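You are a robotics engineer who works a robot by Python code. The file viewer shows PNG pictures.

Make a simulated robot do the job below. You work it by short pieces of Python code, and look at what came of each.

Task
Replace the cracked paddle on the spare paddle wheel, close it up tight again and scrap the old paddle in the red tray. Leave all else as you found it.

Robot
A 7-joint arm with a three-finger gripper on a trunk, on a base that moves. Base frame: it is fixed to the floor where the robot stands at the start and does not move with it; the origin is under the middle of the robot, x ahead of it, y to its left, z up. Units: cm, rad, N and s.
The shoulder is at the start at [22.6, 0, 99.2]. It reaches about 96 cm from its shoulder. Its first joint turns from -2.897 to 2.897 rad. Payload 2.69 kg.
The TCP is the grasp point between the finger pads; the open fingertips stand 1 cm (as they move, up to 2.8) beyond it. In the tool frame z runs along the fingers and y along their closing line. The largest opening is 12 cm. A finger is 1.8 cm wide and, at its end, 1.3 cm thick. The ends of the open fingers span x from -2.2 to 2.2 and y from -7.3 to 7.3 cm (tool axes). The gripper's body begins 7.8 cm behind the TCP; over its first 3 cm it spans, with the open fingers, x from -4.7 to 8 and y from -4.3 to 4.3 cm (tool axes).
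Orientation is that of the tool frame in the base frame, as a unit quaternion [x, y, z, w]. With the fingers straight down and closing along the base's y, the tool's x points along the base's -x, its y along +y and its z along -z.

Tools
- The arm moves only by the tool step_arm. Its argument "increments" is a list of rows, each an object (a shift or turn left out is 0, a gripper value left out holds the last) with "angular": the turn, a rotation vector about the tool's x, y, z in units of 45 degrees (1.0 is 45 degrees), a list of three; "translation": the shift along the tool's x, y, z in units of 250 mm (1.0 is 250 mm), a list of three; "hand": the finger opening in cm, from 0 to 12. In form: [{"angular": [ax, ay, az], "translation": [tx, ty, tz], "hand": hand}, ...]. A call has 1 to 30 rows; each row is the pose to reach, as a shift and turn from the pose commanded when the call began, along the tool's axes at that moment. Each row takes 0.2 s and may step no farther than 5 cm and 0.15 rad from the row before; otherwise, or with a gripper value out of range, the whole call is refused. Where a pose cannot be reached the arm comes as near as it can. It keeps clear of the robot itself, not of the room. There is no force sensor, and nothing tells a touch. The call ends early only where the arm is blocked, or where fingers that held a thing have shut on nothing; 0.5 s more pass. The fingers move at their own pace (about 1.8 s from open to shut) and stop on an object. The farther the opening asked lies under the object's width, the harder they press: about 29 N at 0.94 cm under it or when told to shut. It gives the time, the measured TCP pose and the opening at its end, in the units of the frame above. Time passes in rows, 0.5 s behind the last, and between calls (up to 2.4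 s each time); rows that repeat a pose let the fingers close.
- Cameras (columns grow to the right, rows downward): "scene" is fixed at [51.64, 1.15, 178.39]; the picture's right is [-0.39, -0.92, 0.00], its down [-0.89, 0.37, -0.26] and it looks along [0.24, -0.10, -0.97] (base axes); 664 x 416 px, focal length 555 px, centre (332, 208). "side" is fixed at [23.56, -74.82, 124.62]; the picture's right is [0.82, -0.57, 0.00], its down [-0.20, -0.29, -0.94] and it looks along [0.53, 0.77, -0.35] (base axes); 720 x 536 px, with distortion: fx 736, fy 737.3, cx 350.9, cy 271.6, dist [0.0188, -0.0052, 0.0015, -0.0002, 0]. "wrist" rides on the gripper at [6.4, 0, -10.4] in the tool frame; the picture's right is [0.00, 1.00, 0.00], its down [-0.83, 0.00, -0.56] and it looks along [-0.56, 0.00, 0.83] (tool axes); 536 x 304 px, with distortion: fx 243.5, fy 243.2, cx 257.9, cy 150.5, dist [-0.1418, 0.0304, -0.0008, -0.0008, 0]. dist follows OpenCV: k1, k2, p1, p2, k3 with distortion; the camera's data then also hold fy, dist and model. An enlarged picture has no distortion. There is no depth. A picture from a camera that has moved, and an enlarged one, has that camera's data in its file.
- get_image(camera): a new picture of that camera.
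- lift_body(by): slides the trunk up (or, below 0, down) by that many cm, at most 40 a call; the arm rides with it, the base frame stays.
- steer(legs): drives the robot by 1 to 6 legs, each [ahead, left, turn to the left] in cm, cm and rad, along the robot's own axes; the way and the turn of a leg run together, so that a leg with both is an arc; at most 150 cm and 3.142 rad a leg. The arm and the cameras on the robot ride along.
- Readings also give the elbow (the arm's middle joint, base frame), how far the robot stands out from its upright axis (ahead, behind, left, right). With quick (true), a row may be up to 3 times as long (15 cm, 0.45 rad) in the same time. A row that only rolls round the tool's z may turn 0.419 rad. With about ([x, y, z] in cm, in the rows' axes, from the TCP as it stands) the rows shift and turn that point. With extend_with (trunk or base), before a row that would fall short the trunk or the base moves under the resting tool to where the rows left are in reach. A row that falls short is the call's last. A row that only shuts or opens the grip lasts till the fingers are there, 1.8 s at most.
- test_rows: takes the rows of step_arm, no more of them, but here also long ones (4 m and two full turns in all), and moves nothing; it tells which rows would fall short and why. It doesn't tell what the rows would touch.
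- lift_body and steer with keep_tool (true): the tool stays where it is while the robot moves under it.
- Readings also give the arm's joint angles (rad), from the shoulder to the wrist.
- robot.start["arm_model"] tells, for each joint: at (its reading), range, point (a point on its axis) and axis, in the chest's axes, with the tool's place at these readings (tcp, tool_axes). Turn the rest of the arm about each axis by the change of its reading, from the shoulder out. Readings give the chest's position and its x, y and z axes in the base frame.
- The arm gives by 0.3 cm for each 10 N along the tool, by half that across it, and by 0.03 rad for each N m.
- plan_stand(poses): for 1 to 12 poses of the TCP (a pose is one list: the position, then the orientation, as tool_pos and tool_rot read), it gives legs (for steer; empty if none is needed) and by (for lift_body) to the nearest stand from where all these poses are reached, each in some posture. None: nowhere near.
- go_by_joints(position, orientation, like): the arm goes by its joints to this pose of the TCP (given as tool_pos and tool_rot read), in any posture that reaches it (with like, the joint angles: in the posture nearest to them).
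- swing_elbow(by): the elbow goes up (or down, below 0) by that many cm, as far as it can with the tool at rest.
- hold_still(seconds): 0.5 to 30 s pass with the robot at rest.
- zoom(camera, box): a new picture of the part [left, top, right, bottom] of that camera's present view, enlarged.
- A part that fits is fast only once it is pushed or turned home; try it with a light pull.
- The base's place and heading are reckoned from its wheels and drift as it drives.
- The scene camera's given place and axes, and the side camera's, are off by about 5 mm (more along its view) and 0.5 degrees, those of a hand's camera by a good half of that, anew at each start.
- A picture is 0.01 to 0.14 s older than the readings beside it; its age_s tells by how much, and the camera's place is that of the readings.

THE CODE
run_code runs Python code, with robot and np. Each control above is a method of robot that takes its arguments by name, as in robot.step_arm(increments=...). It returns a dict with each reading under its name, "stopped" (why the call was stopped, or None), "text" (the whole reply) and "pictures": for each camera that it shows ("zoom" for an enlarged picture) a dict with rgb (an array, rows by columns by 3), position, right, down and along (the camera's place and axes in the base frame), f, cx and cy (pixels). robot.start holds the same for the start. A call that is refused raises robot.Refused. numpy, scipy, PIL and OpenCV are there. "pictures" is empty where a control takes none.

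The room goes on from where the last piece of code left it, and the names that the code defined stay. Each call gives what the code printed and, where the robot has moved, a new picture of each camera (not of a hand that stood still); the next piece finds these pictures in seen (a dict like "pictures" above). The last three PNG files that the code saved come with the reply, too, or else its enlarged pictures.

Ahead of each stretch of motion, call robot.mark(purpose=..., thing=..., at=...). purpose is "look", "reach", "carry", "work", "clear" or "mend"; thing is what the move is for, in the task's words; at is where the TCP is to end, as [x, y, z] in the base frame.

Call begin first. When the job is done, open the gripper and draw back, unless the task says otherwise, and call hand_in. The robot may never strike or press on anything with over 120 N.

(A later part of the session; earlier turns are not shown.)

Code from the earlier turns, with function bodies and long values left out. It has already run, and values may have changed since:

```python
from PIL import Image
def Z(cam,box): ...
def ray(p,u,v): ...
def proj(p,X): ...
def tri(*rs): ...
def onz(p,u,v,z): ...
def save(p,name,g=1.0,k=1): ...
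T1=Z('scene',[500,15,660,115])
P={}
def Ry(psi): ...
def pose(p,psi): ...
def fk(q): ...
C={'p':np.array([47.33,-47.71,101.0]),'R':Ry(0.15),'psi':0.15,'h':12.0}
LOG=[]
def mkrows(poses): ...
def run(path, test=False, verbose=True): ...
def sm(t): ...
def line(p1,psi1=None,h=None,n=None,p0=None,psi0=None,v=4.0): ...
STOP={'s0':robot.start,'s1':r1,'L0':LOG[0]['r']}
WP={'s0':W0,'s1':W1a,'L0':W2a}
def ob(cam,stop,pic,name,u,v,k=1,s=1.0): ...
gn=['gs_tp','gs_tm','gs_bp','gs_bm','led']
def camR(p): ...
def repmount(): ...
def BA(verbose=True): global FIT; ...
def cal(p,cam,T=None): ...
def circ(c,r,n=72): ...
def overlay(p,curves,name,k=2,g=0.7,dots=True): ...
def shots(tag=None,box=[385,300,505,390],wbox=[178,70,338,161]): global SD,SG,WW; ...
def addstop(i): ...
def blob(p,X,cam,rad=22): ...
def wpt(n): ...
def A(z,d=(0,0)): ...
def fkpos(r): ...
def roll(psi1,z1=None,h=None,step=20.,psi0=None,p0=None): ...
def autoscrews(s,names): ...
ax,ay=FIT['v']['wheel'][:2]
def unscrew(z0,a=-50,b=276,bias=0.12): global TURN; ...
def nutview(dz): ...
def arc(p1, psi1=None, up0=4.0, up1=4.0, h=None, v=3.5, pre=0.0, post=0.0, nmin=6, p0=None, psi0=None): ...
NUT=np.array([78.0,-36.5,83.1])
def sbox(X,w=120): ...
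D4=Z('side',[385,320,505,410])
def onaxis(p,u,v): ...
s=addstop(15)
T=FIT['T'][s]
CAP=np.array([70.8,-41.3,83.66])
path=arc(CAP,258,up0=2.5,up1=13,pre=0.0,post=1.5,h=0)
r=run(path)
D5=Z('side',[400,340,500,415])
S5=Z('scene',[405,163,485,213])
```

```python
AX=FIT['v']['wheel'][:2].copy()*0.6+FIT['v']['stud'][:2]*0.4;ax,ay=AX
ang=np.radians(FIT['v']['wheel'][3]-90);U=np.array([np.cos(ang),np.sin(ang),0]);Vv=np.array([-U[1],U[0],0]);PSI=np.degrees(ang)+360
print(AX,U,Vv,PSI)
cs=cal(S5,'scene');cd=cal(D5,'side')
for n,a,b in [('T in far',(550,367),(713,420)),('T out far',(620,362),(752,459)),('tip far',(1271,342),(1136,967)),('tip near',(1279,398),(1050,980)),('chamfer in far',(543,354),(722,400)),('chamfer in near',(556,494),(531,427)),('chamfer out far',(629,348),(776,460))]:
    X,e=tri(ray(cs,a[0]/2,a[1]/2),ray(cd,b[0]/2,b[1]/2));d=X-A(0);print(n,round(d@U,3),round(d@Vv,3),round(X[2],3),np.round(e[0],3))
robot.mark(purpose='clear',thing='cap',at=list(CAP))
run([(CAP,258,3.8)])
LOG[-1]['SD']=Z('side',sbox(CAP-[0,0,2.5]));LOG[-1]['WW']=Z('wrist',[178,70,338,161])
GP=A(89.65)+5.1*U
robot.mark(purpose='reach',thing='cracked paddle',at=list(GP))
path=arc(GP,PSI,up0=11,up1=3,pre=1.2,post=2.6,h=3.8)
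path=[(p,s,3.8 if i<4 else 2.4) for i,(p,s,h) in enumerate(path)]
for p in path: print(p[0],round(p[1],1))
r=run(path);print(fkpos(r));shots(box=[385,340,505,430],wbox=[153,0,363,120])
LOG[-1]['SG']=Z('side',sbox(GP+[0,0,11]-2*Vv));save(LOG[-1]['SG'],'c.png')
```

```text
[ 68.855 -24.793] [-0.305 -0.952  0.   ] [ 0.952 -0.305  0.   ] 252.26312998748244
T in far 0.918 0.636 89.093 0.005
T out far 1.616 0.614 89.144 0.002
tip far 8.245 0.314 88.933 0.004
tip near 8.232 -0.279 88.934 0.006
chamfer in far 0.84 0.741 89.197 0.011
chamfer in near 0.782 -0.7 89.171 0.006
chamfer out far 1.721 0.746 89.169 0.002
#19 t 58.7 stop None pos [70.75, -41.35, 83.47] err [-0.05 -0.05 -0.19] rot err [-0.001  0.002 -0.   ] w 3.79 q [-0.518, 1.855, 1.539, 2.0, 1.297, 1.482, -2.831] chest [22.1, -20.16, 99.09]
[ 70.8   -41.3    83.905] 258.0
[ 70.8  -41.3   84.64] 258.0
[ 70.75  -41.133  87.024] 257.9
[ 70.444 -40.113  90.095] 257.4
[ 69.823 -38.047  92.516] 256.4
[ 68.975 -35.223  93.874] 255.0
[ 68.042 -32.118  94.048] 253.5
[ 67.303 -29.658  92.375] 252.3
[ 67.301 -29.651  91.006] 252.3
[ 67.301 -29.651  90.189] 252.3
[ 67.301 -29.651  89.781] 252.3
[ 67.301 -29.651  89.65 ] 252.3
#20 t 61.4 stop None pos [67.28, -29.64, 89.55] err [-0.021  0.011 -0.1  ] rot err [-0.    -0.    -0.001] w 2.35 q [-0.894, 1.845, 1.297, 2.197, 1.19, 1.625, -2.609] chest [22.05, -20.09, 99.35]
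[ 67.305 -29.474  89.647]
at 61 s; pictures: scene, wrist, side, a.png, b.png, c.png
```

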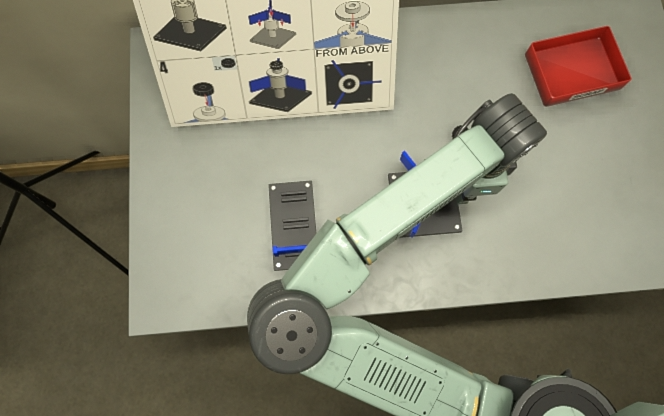

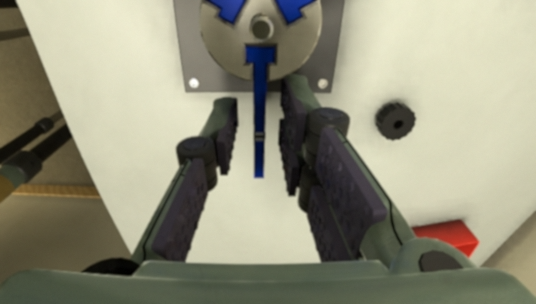

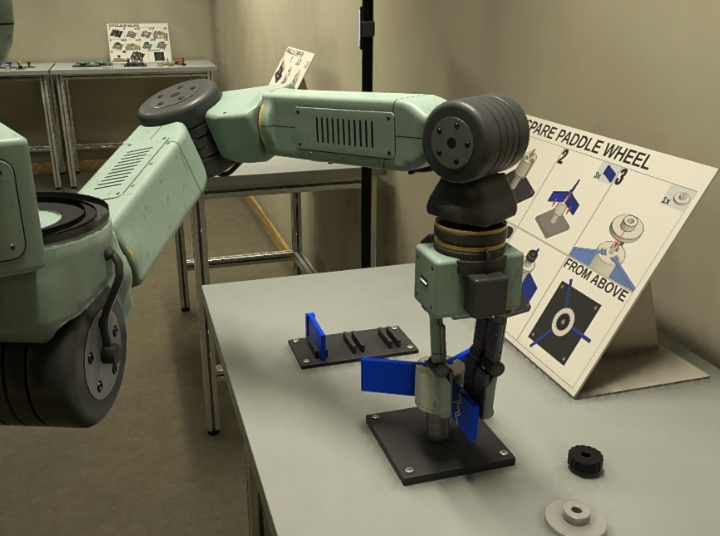

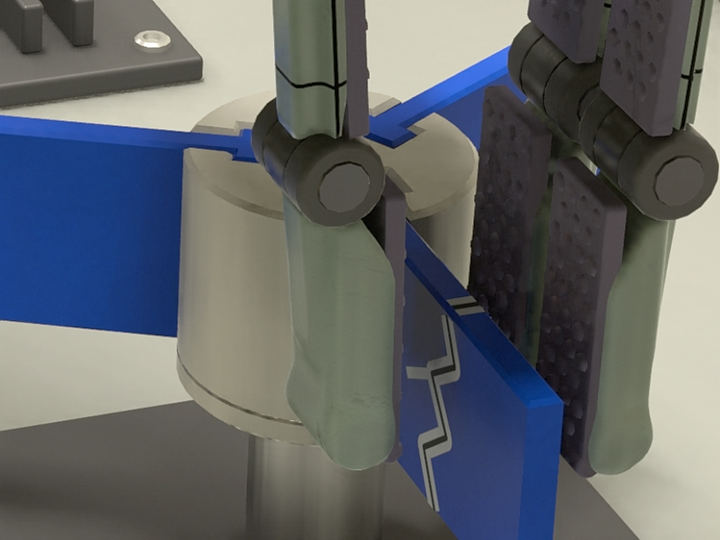

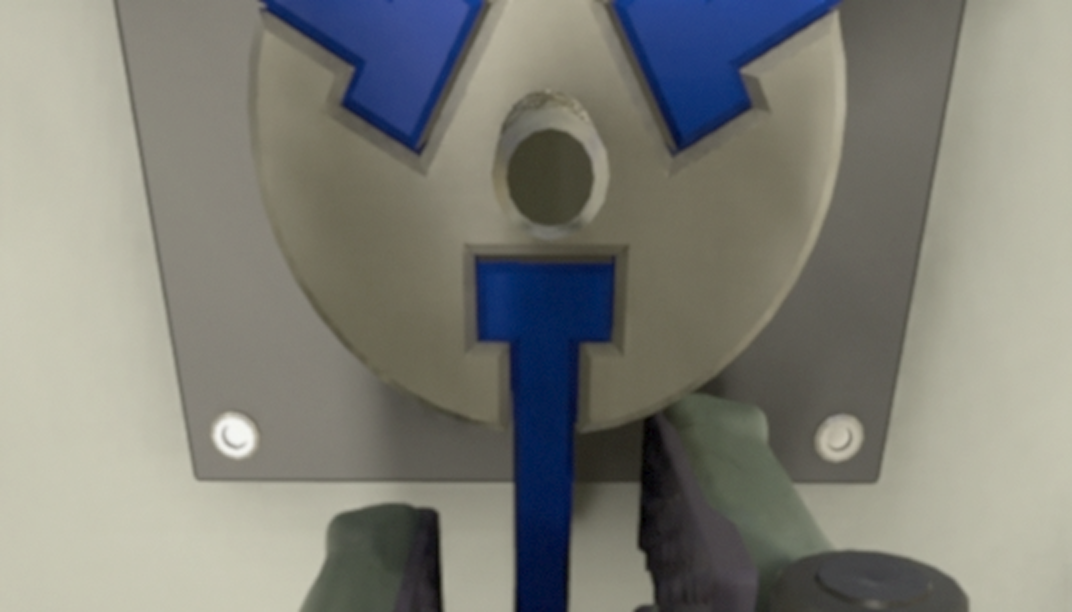

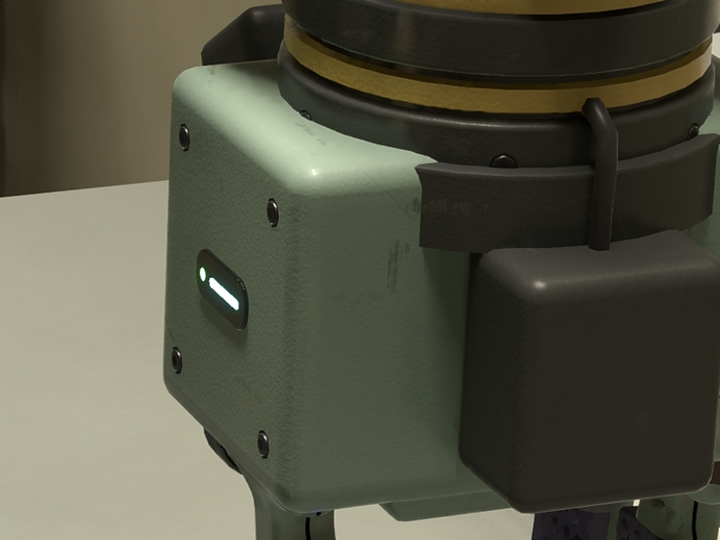

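```python
s=addstop(20)
for n,(u,v) in zip(gn,[(184.5,137),(273,212.5),(177.5,360),(264,444),(202.5,274)]): ob('side',s,LOG[20]['SG'],n,u,v)
t=autoscrews(s,['w_nr','w_fr']);ob('wrist',s,WW,'stud',550.5,178,2)
BA(False);T=FIT['T'][s];print(T[0],'stud in tool',T[1].T@(FIT['v']['stud']-T[0]),FIT['v']['stud'],FIT['v']['wheel'])
r=run([(GP,PSI,0)])
L=LOG[-1];L['SD']=Z('side',[385,340,505,430]);L['WW']=Z('wrist',[153,0,363,120]);L['WT']=Z('wrist',[215,20,305,71]);L['WE']=Z('wrist',[215,145,305,196]);IG=len(LOG)-1
robot.mark(purpose='work',thing='cracked paddle: draw it out of the hub',at=list(GP+[0,0,4.7]))
r=run(line(GP+[0,0,4.7],h=0,n=7));print(fkpos(r));shots(box=[385,310,505,400],wbox=[153,0,363,120])
L=LOG[-1];L['WT']=Z('wrist',[215,20,305,71]);L['WE']=Z('wrist',[215,145,305,196]);L['SG']=Z('side',sbox(GP+[0,0,15.7]-2*Vv));IL=len(LOG)-1
def gam(p,g=0.65): return np.clip((p['rgb']/255.)**g*255,0,255).astype(np.uint8)
Image.fromarray(np.vstack([np.hstack([gam(LOG[i][k]) for i in (IG,IL)]) for k in ('WT','WE')])).save('c.png')
```

```text
[ 67.305 -29.575  89.615] stud in tool [ 5.027  0.018 -1.779] [ 68.855 -24.795  91.4  ] [ 68.858 -24.782  81.146 -17.775   5.112  92.337]
#21 t 62.4 stop None pos [67.28, -29.65, 89.54] err [-0.021  0.001 -0.11 ] rot err [-0.    -0.    -0.001] w 0.6 q [-0.894, 1.845, 1.297, 2.197, 1.19, 1.625, -2.609] chest [22.05, -20.09, 99.35]
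#22 t 64.1 stop None pos [67.3, -29.58, 94.4] err [-0.001  0.071  0.05 ] rot err [ 0.001 -0.002 -0.001] w 0.6 q [-0.895, 1.902, 1.203, 2.135, 1.094, 1.684, -2.588] chest [22.04, -20.09, 99.35]
[ 67.239 -29.541  94.399]
at 64 s; pictures: scene, wrist, side, a.png, b.png, c.png
```

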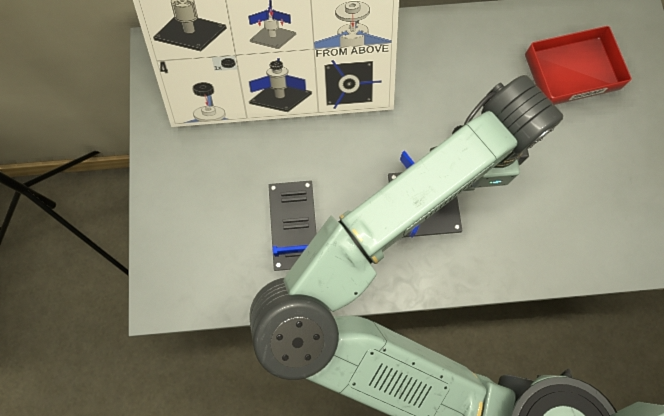

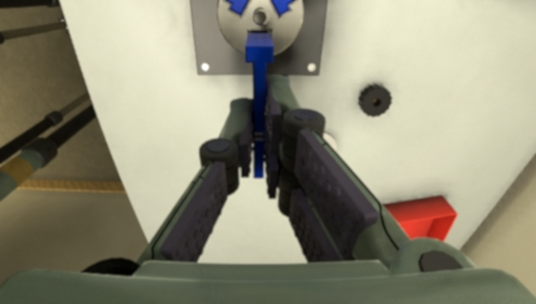

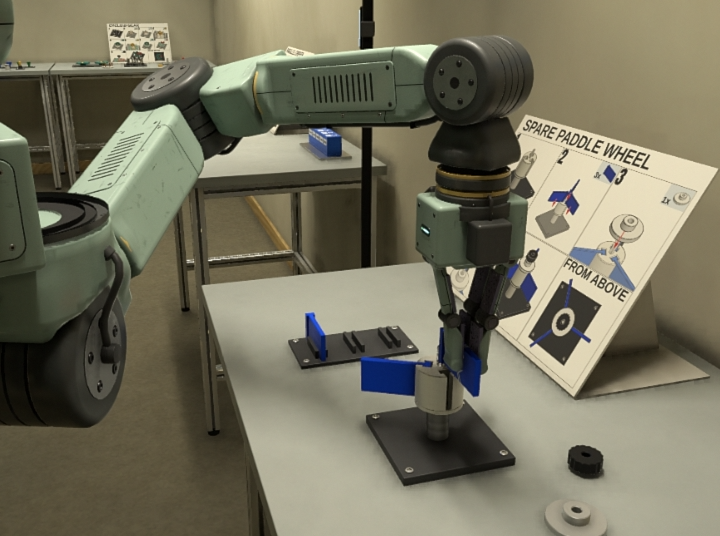

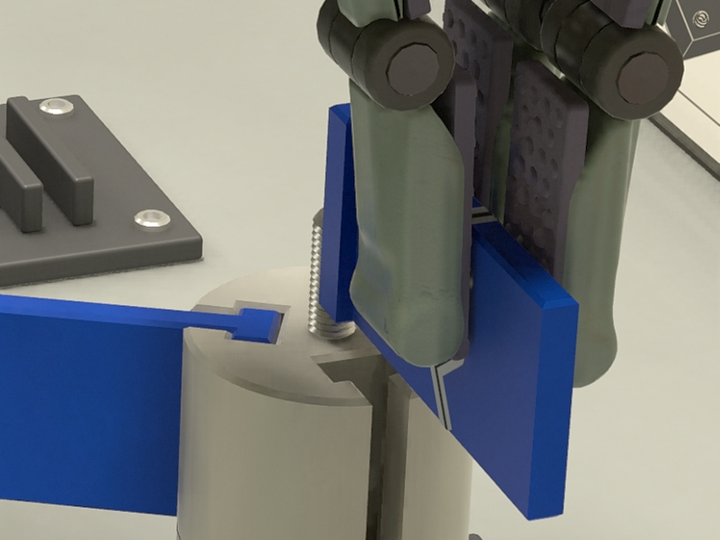

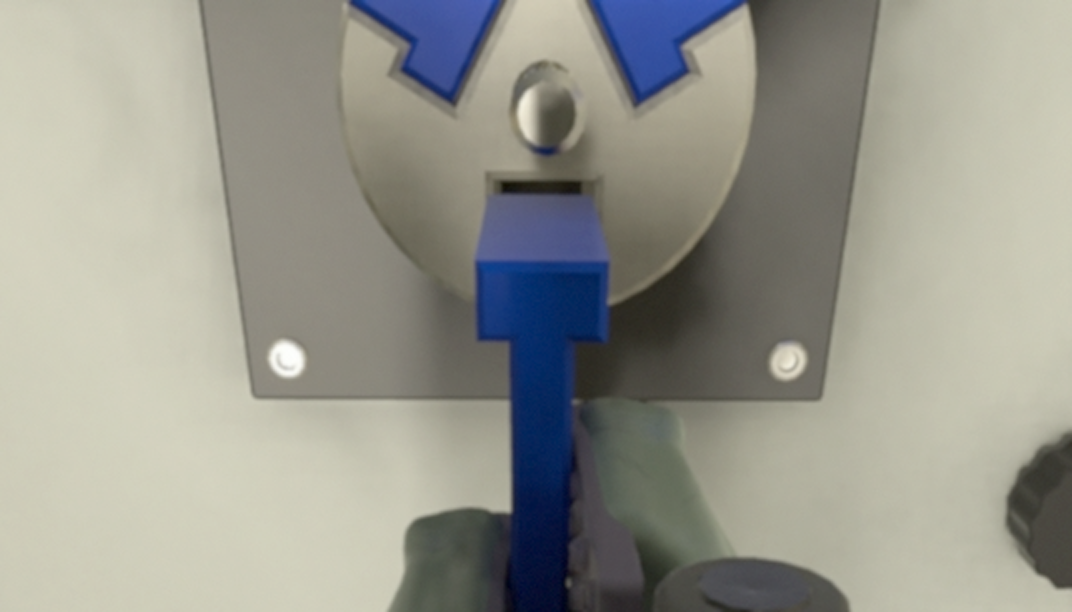

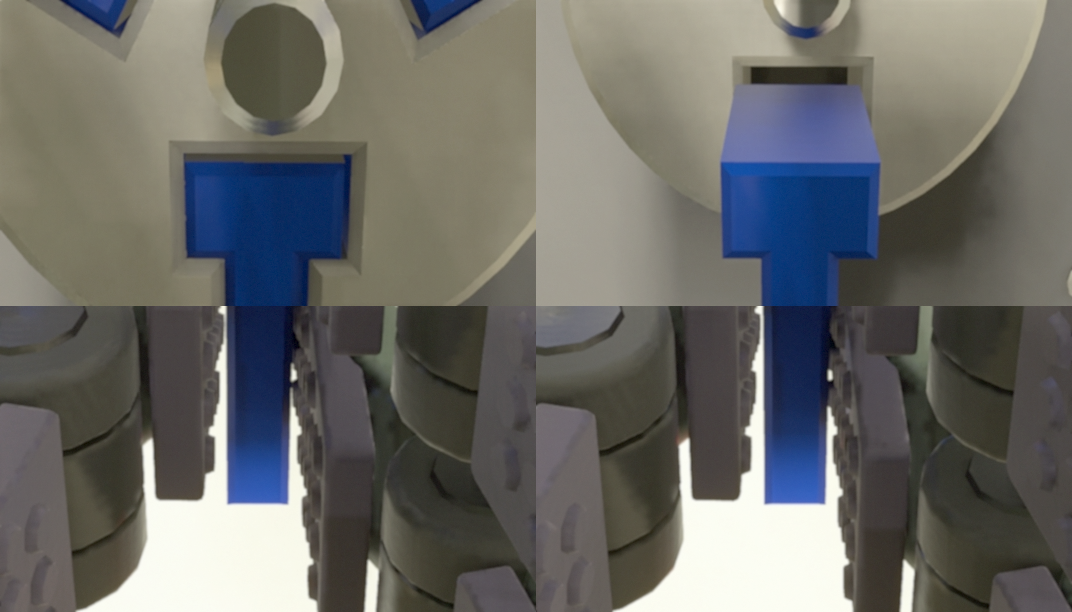

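```python
s=addstop(IL);t=autoscrews(s,['w_nr','w_fr']);ob('wrist',s,WW,'stud',547.5,114,2)
ct=cal(T1,'scene')
rim=np.array([onz(ct,u,v,84.1) for u,v in [(216,345),(132,115),(453,44),(547,268)]]);print(rim,rim.mean(0))
TR=np.array([rim.mean(0)[0]-0.9,rim.mean(0)[1]+0.2,84.7])
robot.mark(purpose='carry',thing='cracked paddle to the red tray',at=list(TR))
path=arc(TR,PSI,up0=3,up1=10,pre=0.0,post=2.5,h=0,v=4.2)
for p in path: print(p[0],round(p[1],1))
rt=run(path,test=True)
if 'every row is in reach' in rt['text']:
    r=run(path);print(fkpos(r))
    T2=Z('scene',[500,15,660,115]);save(T2,'a.png')
    S6=Z('scene',[405,163,485,213]);D6=Z('side',[400,340,500,415]);save(D6,'b.png',k=2,g=0.8)
    S7=Z('scene',[255,225,335,275]);save(S7,'c.png',k=2)
```

```text
[[ 77.221 -54.032  84.1  ]
 [ 88.812 -55.986  84.1  ]
 [ 86.362 -71.408  84.1  ]
 [ 74.814 -69.576  84.1  ]] [ 81.802 -62.75   84.1  ]
[ 67.427 -29.954  94.827] 252.3
[ 68.073 -31.518  95.434] 252.3
[ 69.288 -34.457  95.876] 252.3
[ 70.821 -38.165  96.052] 252.3
[ 72.355 -41.876  95.982] 252.3
[ 73.886 -45.578  95.706] 252.3
[ 75.409 -49.262  95.215] 252.3
[ 76.916 -52.907  94.463] 252.3
[ 78.389 -56.471  93.348] 252.3
[ 79.772 -59.816  91.626] 252.3
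[ 80.791 -62.282  88.71 ] 252.3
[ 80.902 -62.55   86.367] 252.3
[ 80.902 -62.55   85.363] 252.3
[ 80.902 -62.55   84.861] 252.3
[ 80.902 -62.55   84.7  ] 252.3
every row is in reach
#23 t 67.4 stop None pos [80.79, -62.71, 84.73] err [-0.112 -0.16   0.03 ] rot err [-0.003  0.    -0.001] w 0.6 q [0.175, 1.799, 1.684, 1.089, 1.316, 1.578, -2.506] chest [22.02, -20.08, 99.33]
[ 80.666 -62.56   84.712]
at 67 s; pictures: scene, wrist, side, a.png, b.png, c.png
```

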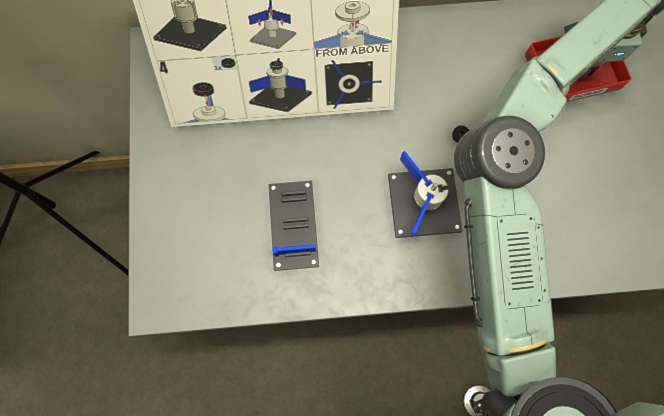

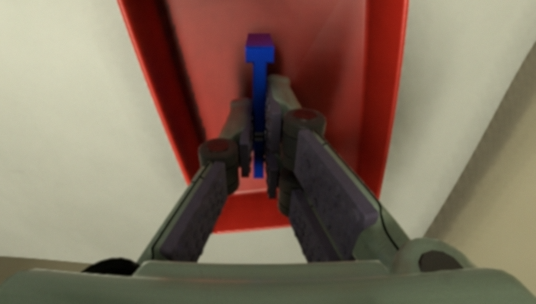

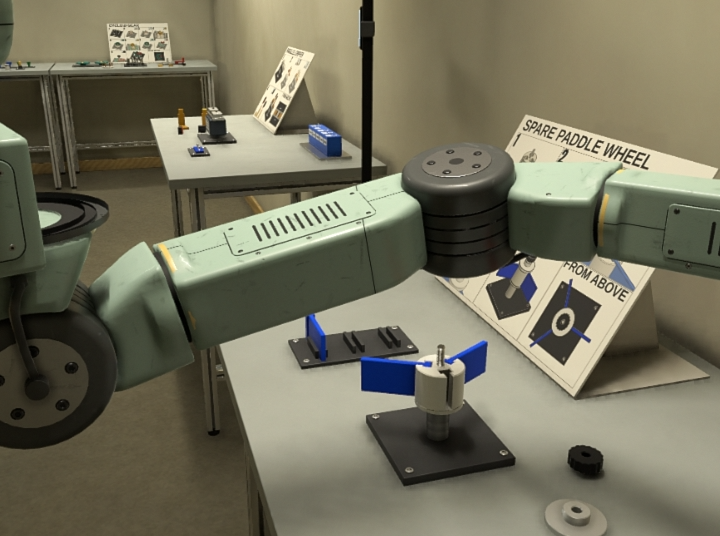

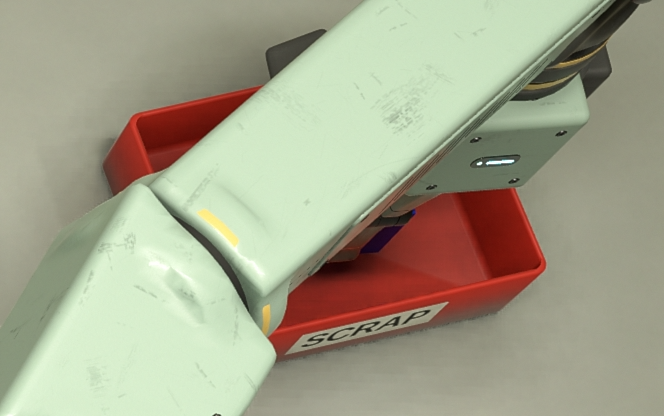

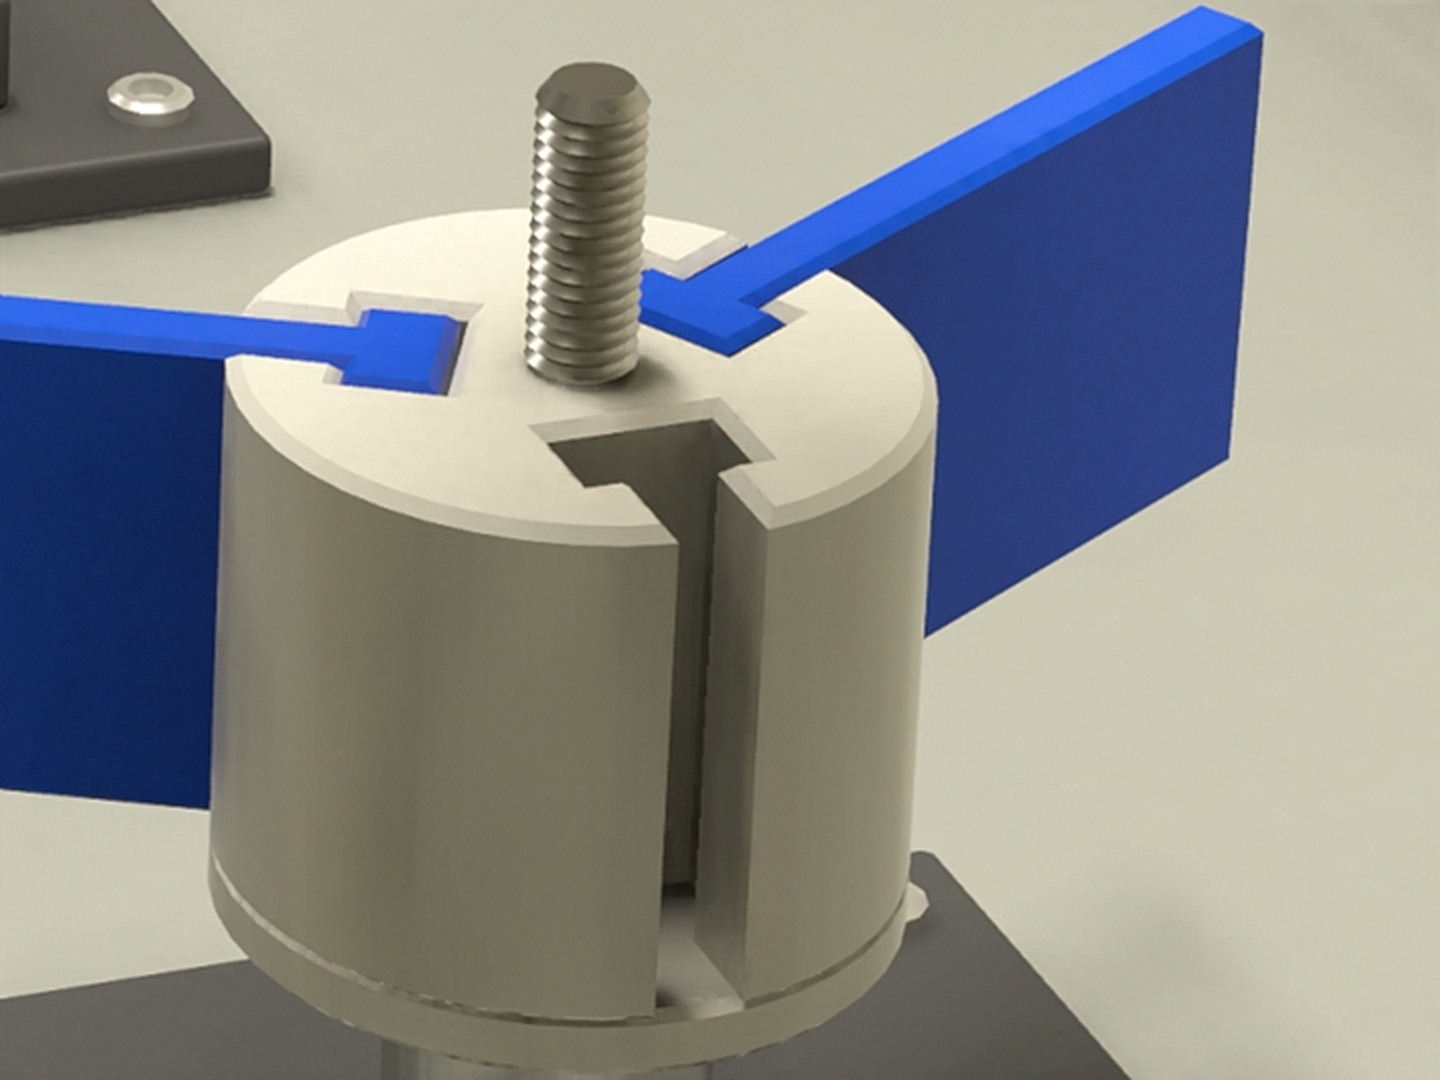

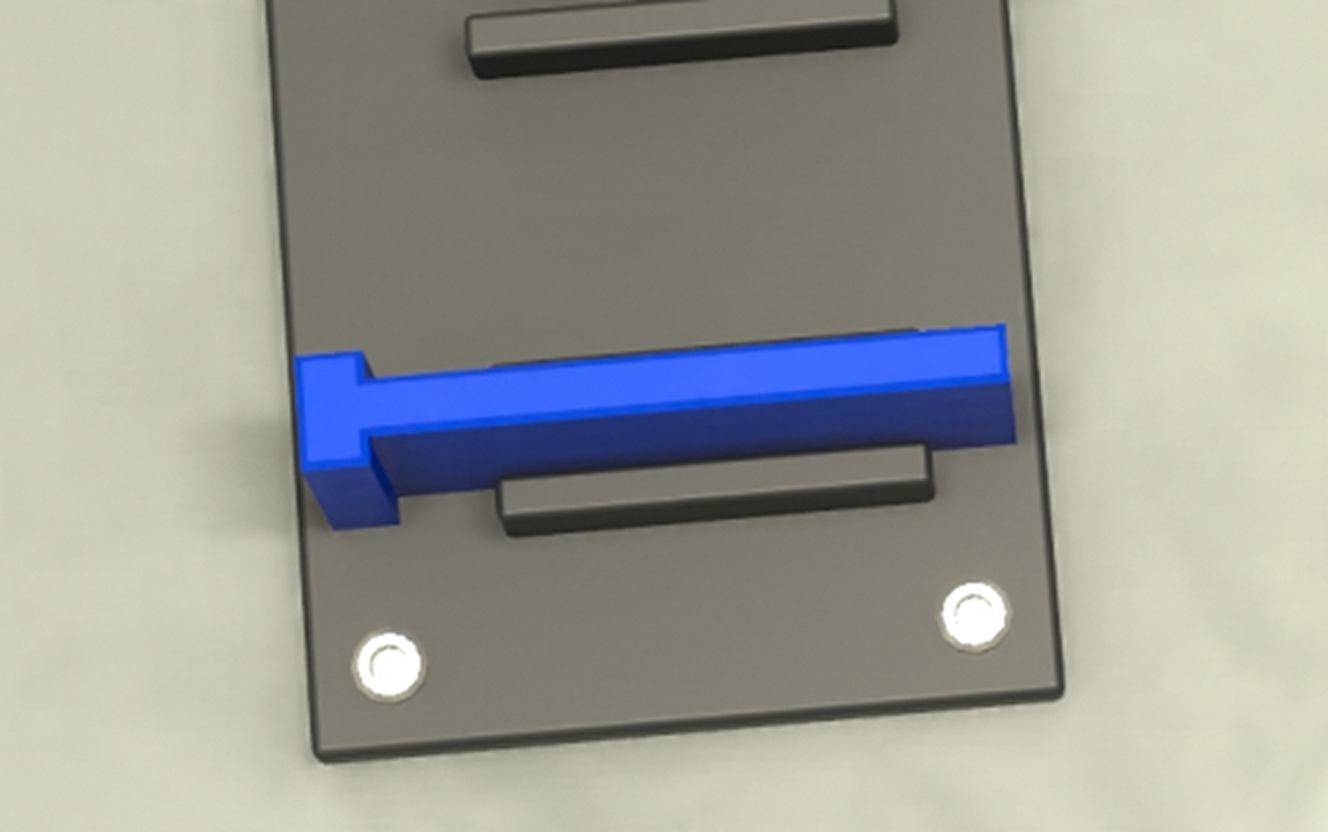

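```python
STOP['L23']=LOG[23]['r'];WP['L23']=seen['wrist']
for n,(u,v) in zip(gn,[(475.5,140.5),(561,133.5),(431.5,187.5),(514.5,180.5),(482,162.5)]): ob('scene','L23',T2,n,u,v)
BA(False);v=FIT['v'];print(v['new_T'],v['new_tip'],v['stud'],v['d_L23'])
d=v['new_tip']-v['new_T'];print(np.degrees(np.arctan2(d[1],d[0]))+360)
G2=v['new_tip']-3.17*U;G2[2]=84.92
robot.mark(purpose='clear',thing='cracked paddle in the red tray',at=list(TR))
run([(TR,PSI,2.4)])
robot.mark(purpose='reach',thing='new paddle in the rack',at=list(G2))
path=arc(G2,PSI,up0=12,up1=14,pre=2.5,post=2.8,h=2.4,v=4.7)
for p in path: print(p[0],round(p[1],1))
rt=run(path,test=True)
assert all(p[0][2]>95.5 for p in path if -31<p[0][1]<-15)
if 'every row is in reach' in rt['text']:
    r=run(path);print(fkpos(r));shots(box=[265,295,385,385],wbox=[153,0,363,120])
    LOG[-1]['SG']=Z('side',sbox(G2+[0,0,11]-2*Vv));save(LOG[-1]['SG'],'c.png')
```

```text
[70.656  3.676 84.306] [68.437 -3.254 84.255] [ 68.865 -24.785  91.401] [ 0.045  0.027 -0.009 -0.     0.    -0.   ]
252.24713218067245
#24 t 68.1 stop None pos [80.74, -62.6, 84.53] err [-0.162 -0.05  -0.17 ] rot err [-0.003  0.    -0.001] w 2.39 q [0.173, 1.798, 1.682, 1.091, 1.316, 1.576, -2.508] chest [22.05, -20.09, 99.32]
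[ 80.902 -62.55   85.036] 252.3
[ 80.902 -62.55   86.044] 252.3
[ 80.86  -62.32   88.443] 252.3
[ 80.305 -59.313  91.61 ] 252.3
[ 79.569 -55.322  93.491] 252.3
[ 78.79  -51.104  94.777] 252.3
[ 77.995 -46.796  95.707] 252.3
[ 77.192 -42.441  96.381] 252.3
[ 76.383 -38.06   96.848] 252.3
[ 75.572 -33.663  97.131] 252.3
[ 74.759 -29.26   97.242] 252.3
[ 73.946 -24.855  97.174] 252.3
[ 73.135 -20.457  96.915] 252.3
[ 72.327 -16.078  96.43 ] 252.3
[ 71.526 -11.74   95.659] 252.3
[70.742 -7.493 94.478] 252.3
[70.006 -3.499 92.61 ] 252.3
[69.461 -0.55  89.381] 252.3
[69.403 -0.235 86.779] 252.3
[69.403 -0.235 85.659] 252.3
[69.403 -0.235 85.099] 252.3
[69.403 -0.235 84.92 ] 252.3
every row is in reach
#25 t 72.9 stop None pos [69.47, -0.31, 84.9] err [ 0.067 -0.075 -0.02 ] rot err [-0.003  0.    -0.001] w 2.39 q [-1.531, 1.728, 1.412, 2.053, 1.356, 1.635, -1.796] chest [22.11, -20.11, 99.25]
[69.505 -0.206 84.993]
at 73 s; pictures: scene, wrist, side, a.png, b.png, c.png
```

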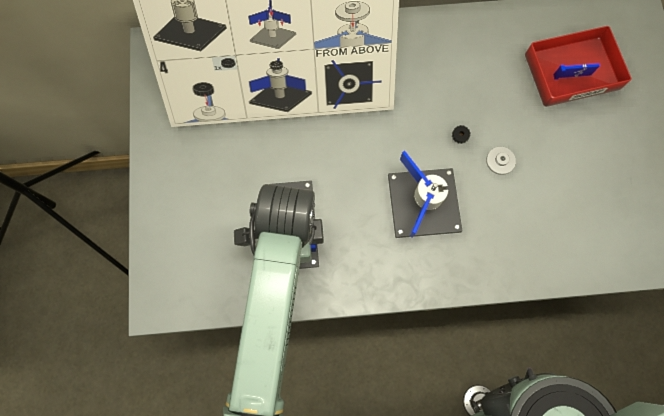

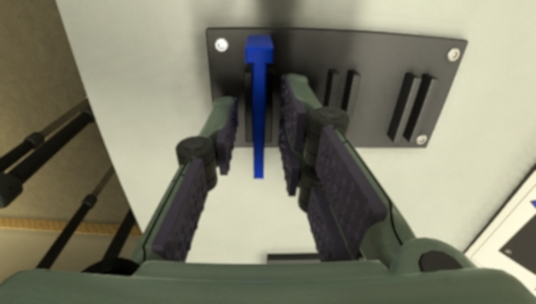

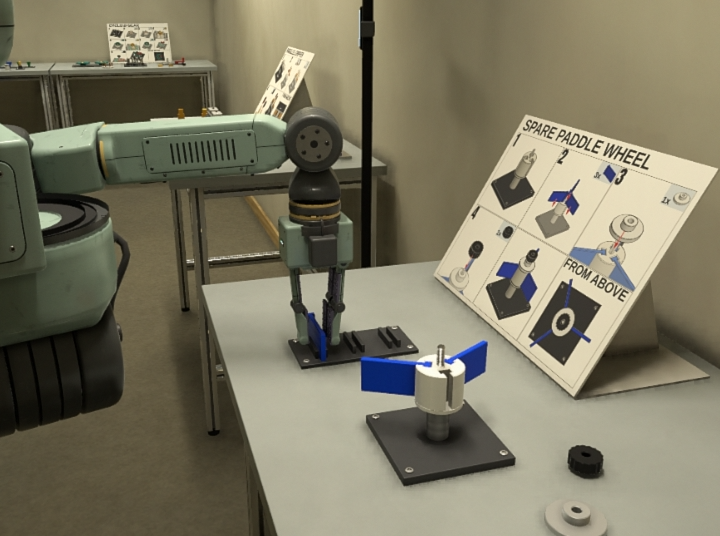

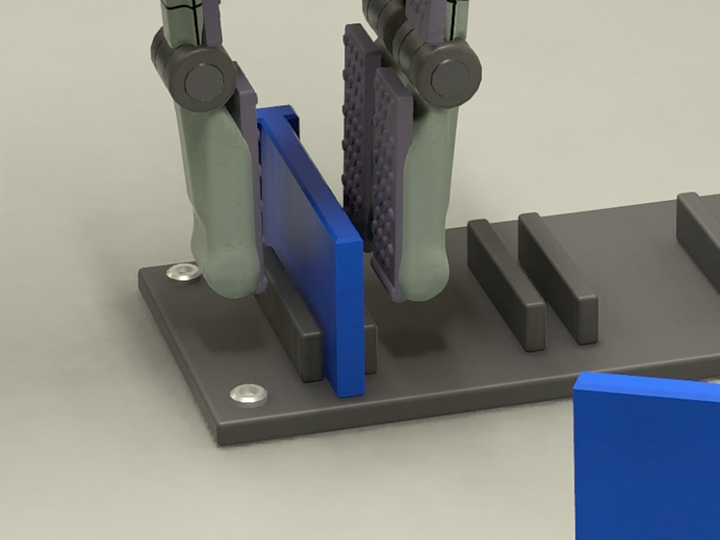

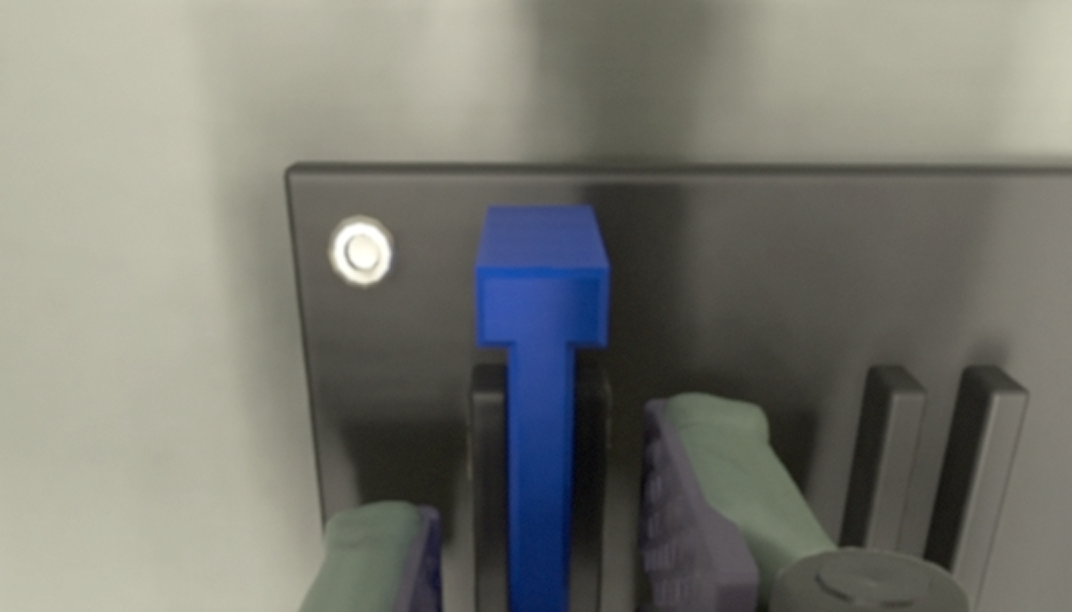

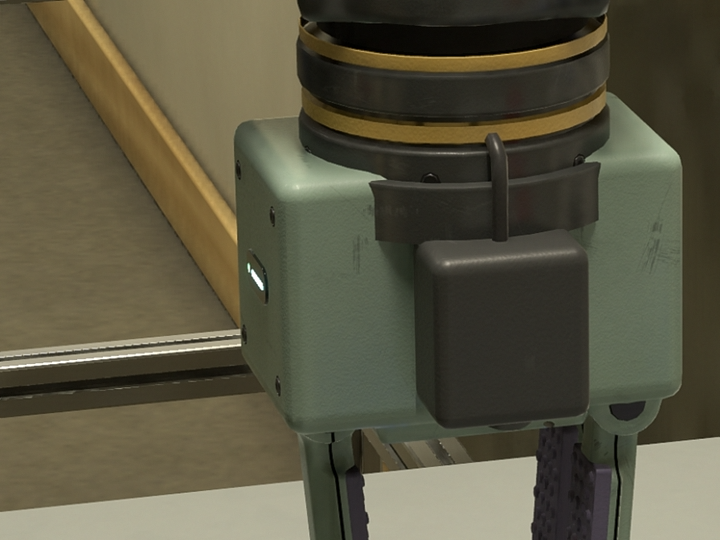

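```python
s=addstop(25);t=autoscrews(s,['r_nl','r_fl','r_fr']);ob('side',s,LOG[25]['SG'],'led',249,268)
S8=Z('scene',[435,118,531,178]);D8=Z('side',[520,436,653,536])
r=run([(G2,PSI,0)])
L=LOG[-1];L['WT']=Z('wrist',[215,20,305,71]);L['WE']=Z('wrist',[215,145,305,196])
GI=GP-0.04*U
robot.mark(purpose='carry',thing='new paddle to the empty slot of the hub',at=list(GI))
path=arc(GI+[0,0,4.45],PSI,up0=12.5,up1=2.6,pre=2.0,post=2.4,h=0,v=4.2)
for p in path: print(p[0],round(p[1],1))
assert 0.4<r['gripper_width']<0.75
assert all(p[0][2]>96.3 for p in path if -29.5<p[0][1]<-19)
r=run(path);print(fkpos(r))
def slotshots():
    shots(box=[385,310,505,400],wbox=[153,0,363,120])
    L=LOG[-1];L['WT']=Z('wrist',[215,20,305,71]);L['WE']=Z('wrist',[215,145,305,196]);L['SG']=Z('side',sbox(GP+[0,0,15.7]-2*Vv))
    Image.fromarray(np.vstack([np.hstack([gam(LOG[i][k]) for i in (IL,-1)]) for k in ('WT','WE')])).save('c.png')
slotshots()
```

```text
#26 t 73.9 stop None pos [69.48, -0.31, 84.88] err [ 0.077 -0.075 -0.04 ] rot err [-0.003  0.    -0.001] w 0.6 q [-1.531, 1.728, 1.412, 2.053, 1.356, 1.635, -1.796] chest [22.11, -20.11, 99.25]
[69.403 -0.235 85.216] 252.3
[69.403 -0.235 86.105] 252.3
[69.392 -0.389 88.439] 252.3
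[69.265 -2.183 91.903] 252.3
[69.045 -5.276 94.321] 252.3
[68.789 -8.875 95.913] 252.3
[ 68.518 -12.673  96.955] 252.3
[ 68.242 -16.559  97.6  ] 252.3
[ 67.963 -20.485  97.914] 252.3
[ 67.682 -24.423  97.896] 252.3
[ 67.405 -28.318  97.357] 252.3
[ 67.313 -29.613  95.739] 252.3
[ 67.313 -29.613  94.752] 252.3
[ 67.313 -29.613  94.258] 252.3
[ 67.313 -29.613  94.1  ] 252.3
#27 t 77.3 stop None pos [67.28, -29.45, 94.17] err [-0.033  0.163  0.07 ] rot err [-0.003  0.    -0.001] w 0.6 q [-0.93, 1.967, 1.232, 2.136, 1.056, 1.62, -2.545] chest [22.11, -20.11, 99.2]
[ 67.327 -29.319  94.228]
at 77 s; pictures: scene, wrist, side, a.png, b.png, c.png
```

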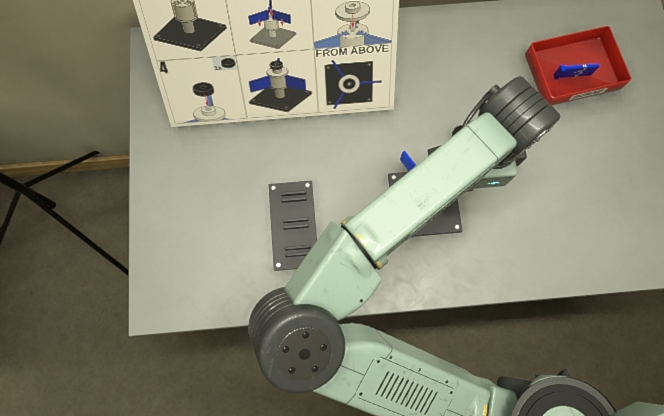

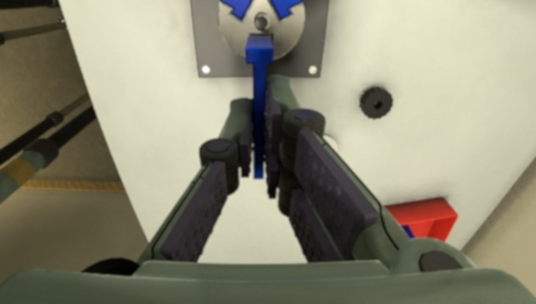

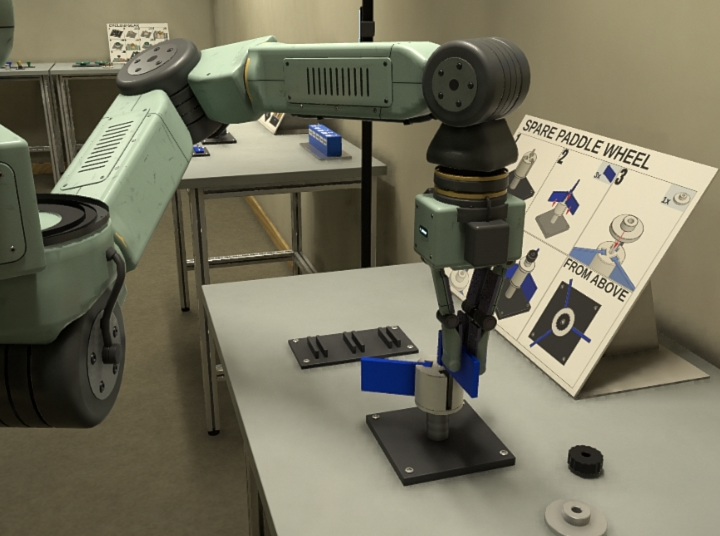

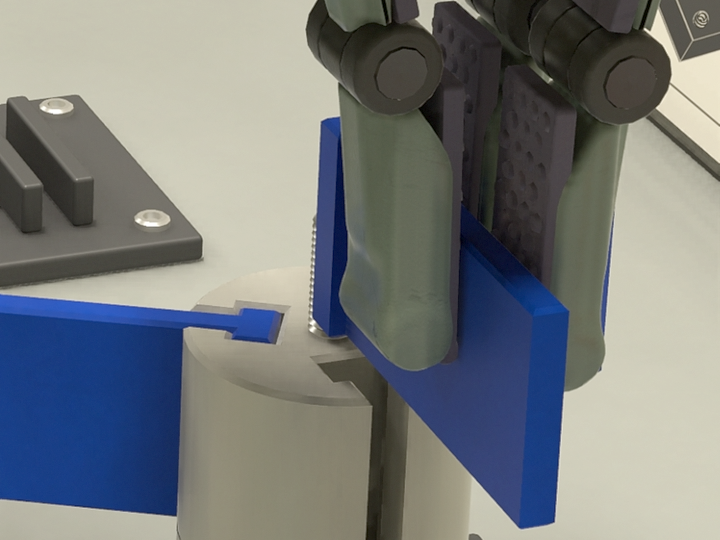

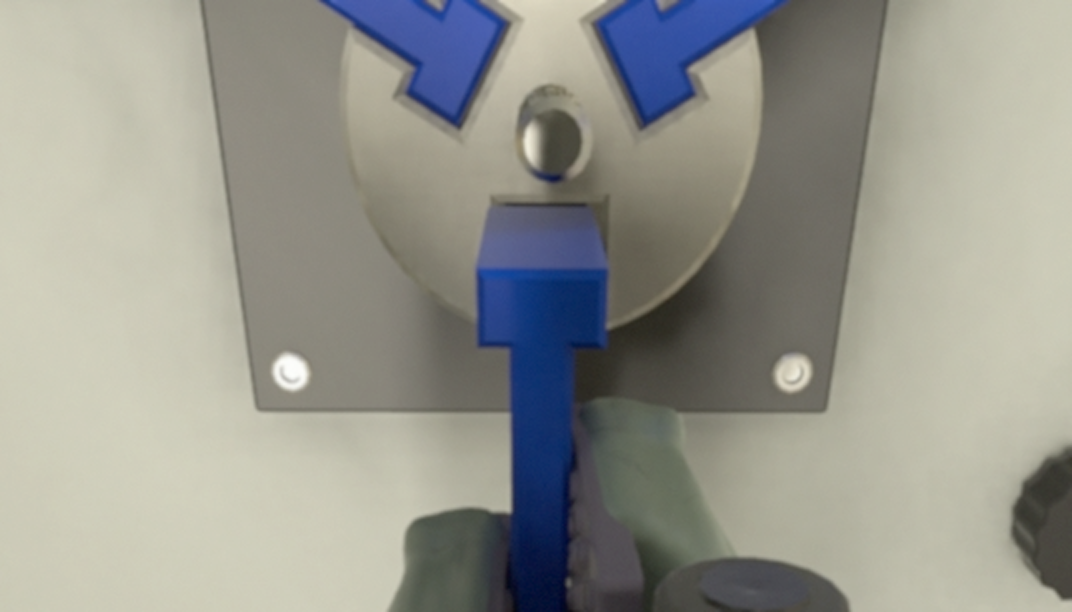

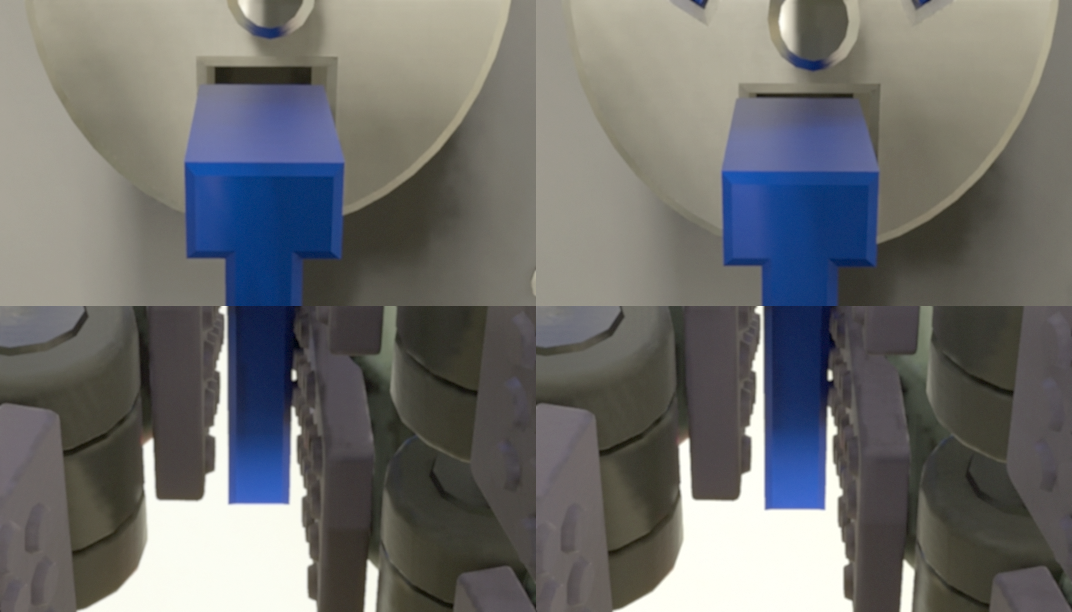

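```python
s=addstop(27);t=autoscrews(s,['w_nr','w_fr']);ob('wrist',s,WW,'stud',553,142,2)
BA(False)
def uvz(X): d=X-A(0);return np.array([d@U,d@Vv,X[2]])
for i,sl,tb,tt,te,sdv in [(IL,[(197,57),(338,57.5)],[(199,85),(325,85)],[(186,163),(343,163),(187,257),(341,258)],[(229,197),(289,197)],[(338,321),(530,519),(562,514),(546,307),(579,303)]),
                      (27,[(203,83.5),(344,84)],[(200,98),(324,98)],[(187,171),(342,171),(188,265),(340,265)],[(229,203),(289,203)],[(329,336),(520,528),(553,523),(535,315),(568,311)])]:
    T=FIT['T']['L%d'%i];cw=cal(LOG[i]['WT'],'wrist',T);ce=cal(LOG[i]['WE'],'wrist',T);cd=cal(LOG[i]['SD'],'side')
    print('TCP',uvz(T[0]),T[0], 'tilt',T[1][:,2]@U,T[1][:,2]@Vv)
    print(' slot',[uvz(onz(cw,*p,89.18)) for p in sl])
    print(' Tbot',[uvz(onz(cw,*p,T[0][2]-4.2)) for p in tb])
    print(' Ttop',[uvz(onz(cw,*p,T[0][2]-0.6)) for p in tt])
    print(' tip',[(uvz(tri(ray(ce,*a),ray(cd,*b))[0]),round(tri(ray(ce,*a),ray(cd,*b))[1][0],3)) for a,b in zip(te,sdv[3:])])
cw=cal(LOG[IG]['WT'],'wrist',FIT['T']['L20'])
print('slot chamfer',[uvz(onz(cw,*p,89.18)) for p in [(169,141),(367,142),(171,274),(361,274)]])
print('slot inner',[uvz(onz(cw,*p,89.08)) for p in [(183,154),(353,155),(185,258),(348,259)]])
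```

```text
TCP [ 5.078 -0.06  94.352] [ 67.251 -29.612  94.352] tilt -0.0018663835163772364 0.001506090921668288
 slot [array([ 0.784, -0.715, 89.18 ]), array([ 0.785,  0.745, 89.18 ])]
 Tbot [array([ 0.921, -0.667, 90.152]), array([ 0.919,  0.568, 90.152])]
 Ttop [array([ 0.996, -0.654, 93.752]), array([ 0.993,  0.536, 93.752]), array([ 1.683, -0.664, 93.752]), array([ 1.688,  0.548, 93.752])]
 tip [(array([ 8.262, -0.33 , 93.744]), np.float64(0.04)), (array([ 8.262,  0.237, 93.73 ]), np.float64(0.017))]
TCP [ 4.824 -0.125 94.15 ] [ 67.266 -29.35   94.15 ] tilt 0.003135153790959532 0.000505119408955021
 slot [array([ 0.773, -0.717, 89.18 ]), array([ 0.776,  0.736, 89.18 ])]
 Tbot [array([ 0.801, -0.725, 89.95 ]), array([ 0.799,  0.495, 89.95 ])]
 Ttop [array([ 0.797, -0.709, 93.55 ]), array([ 0.796,  0.467, 93.55 ]), array([ 1.488, -0.72 , 93.55 ]), array([ 1.487,  0.478, 93.55 ])]
 tip [(array([ 8.097, -0.408, 93.543]), np.float64(0.032)), (array([ 8.096,  0.161, 93.528]), np.float64(0.008))]
slot chamfer [array([ 0.768, -0.719, 89.18 ]), array([ 0.771,  0.747, 89.18 ]), array([ 1.725, -0.735, 89.18 ]), array([ 1.721,  0.748, 89.18 ])]
slot inner [array([ 0.874, -0.623, 89.08 ]), array([ 0.878,  0.655, 89.08 ]), array([ 1.628, -0.627, 89.08 ]), array([ 1.632,  0.649, 89.08 ])]
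at 77 s; pictures: 182_zoom.png, 183_zoom.png
```

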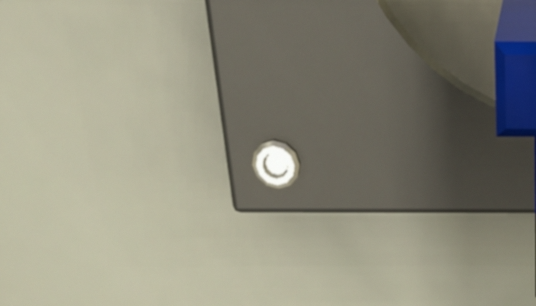

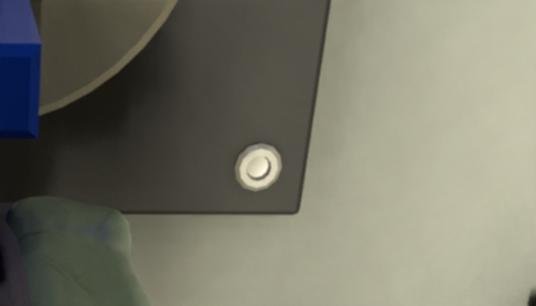

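```python
r=run(line(C['p']+0.10*U+0.125*Vv+[0,0,-0.5],h=0,n=3));print(fkpos(r));slotshots()
s=addstop(len(LOG)-1);t=autoscrews(s,['w_nr','w_fr'])
```

```text
#28 t 78.3 stop None pos [67.39, -29.66, 93.55] err [-0.012  0.086 -0.05 ] rot err [-0.003  0.    -0.001] w 0.6 q [-0.922, 1.965, 1.248, 2.142, 1.066, 1.609, -2.55] chest [22.11, -20.11, 99.2]
[ 67.351 -29.538  93.597]
at 78 s; pictures: scene, wrist, side, a.png, b.png, c.png
```

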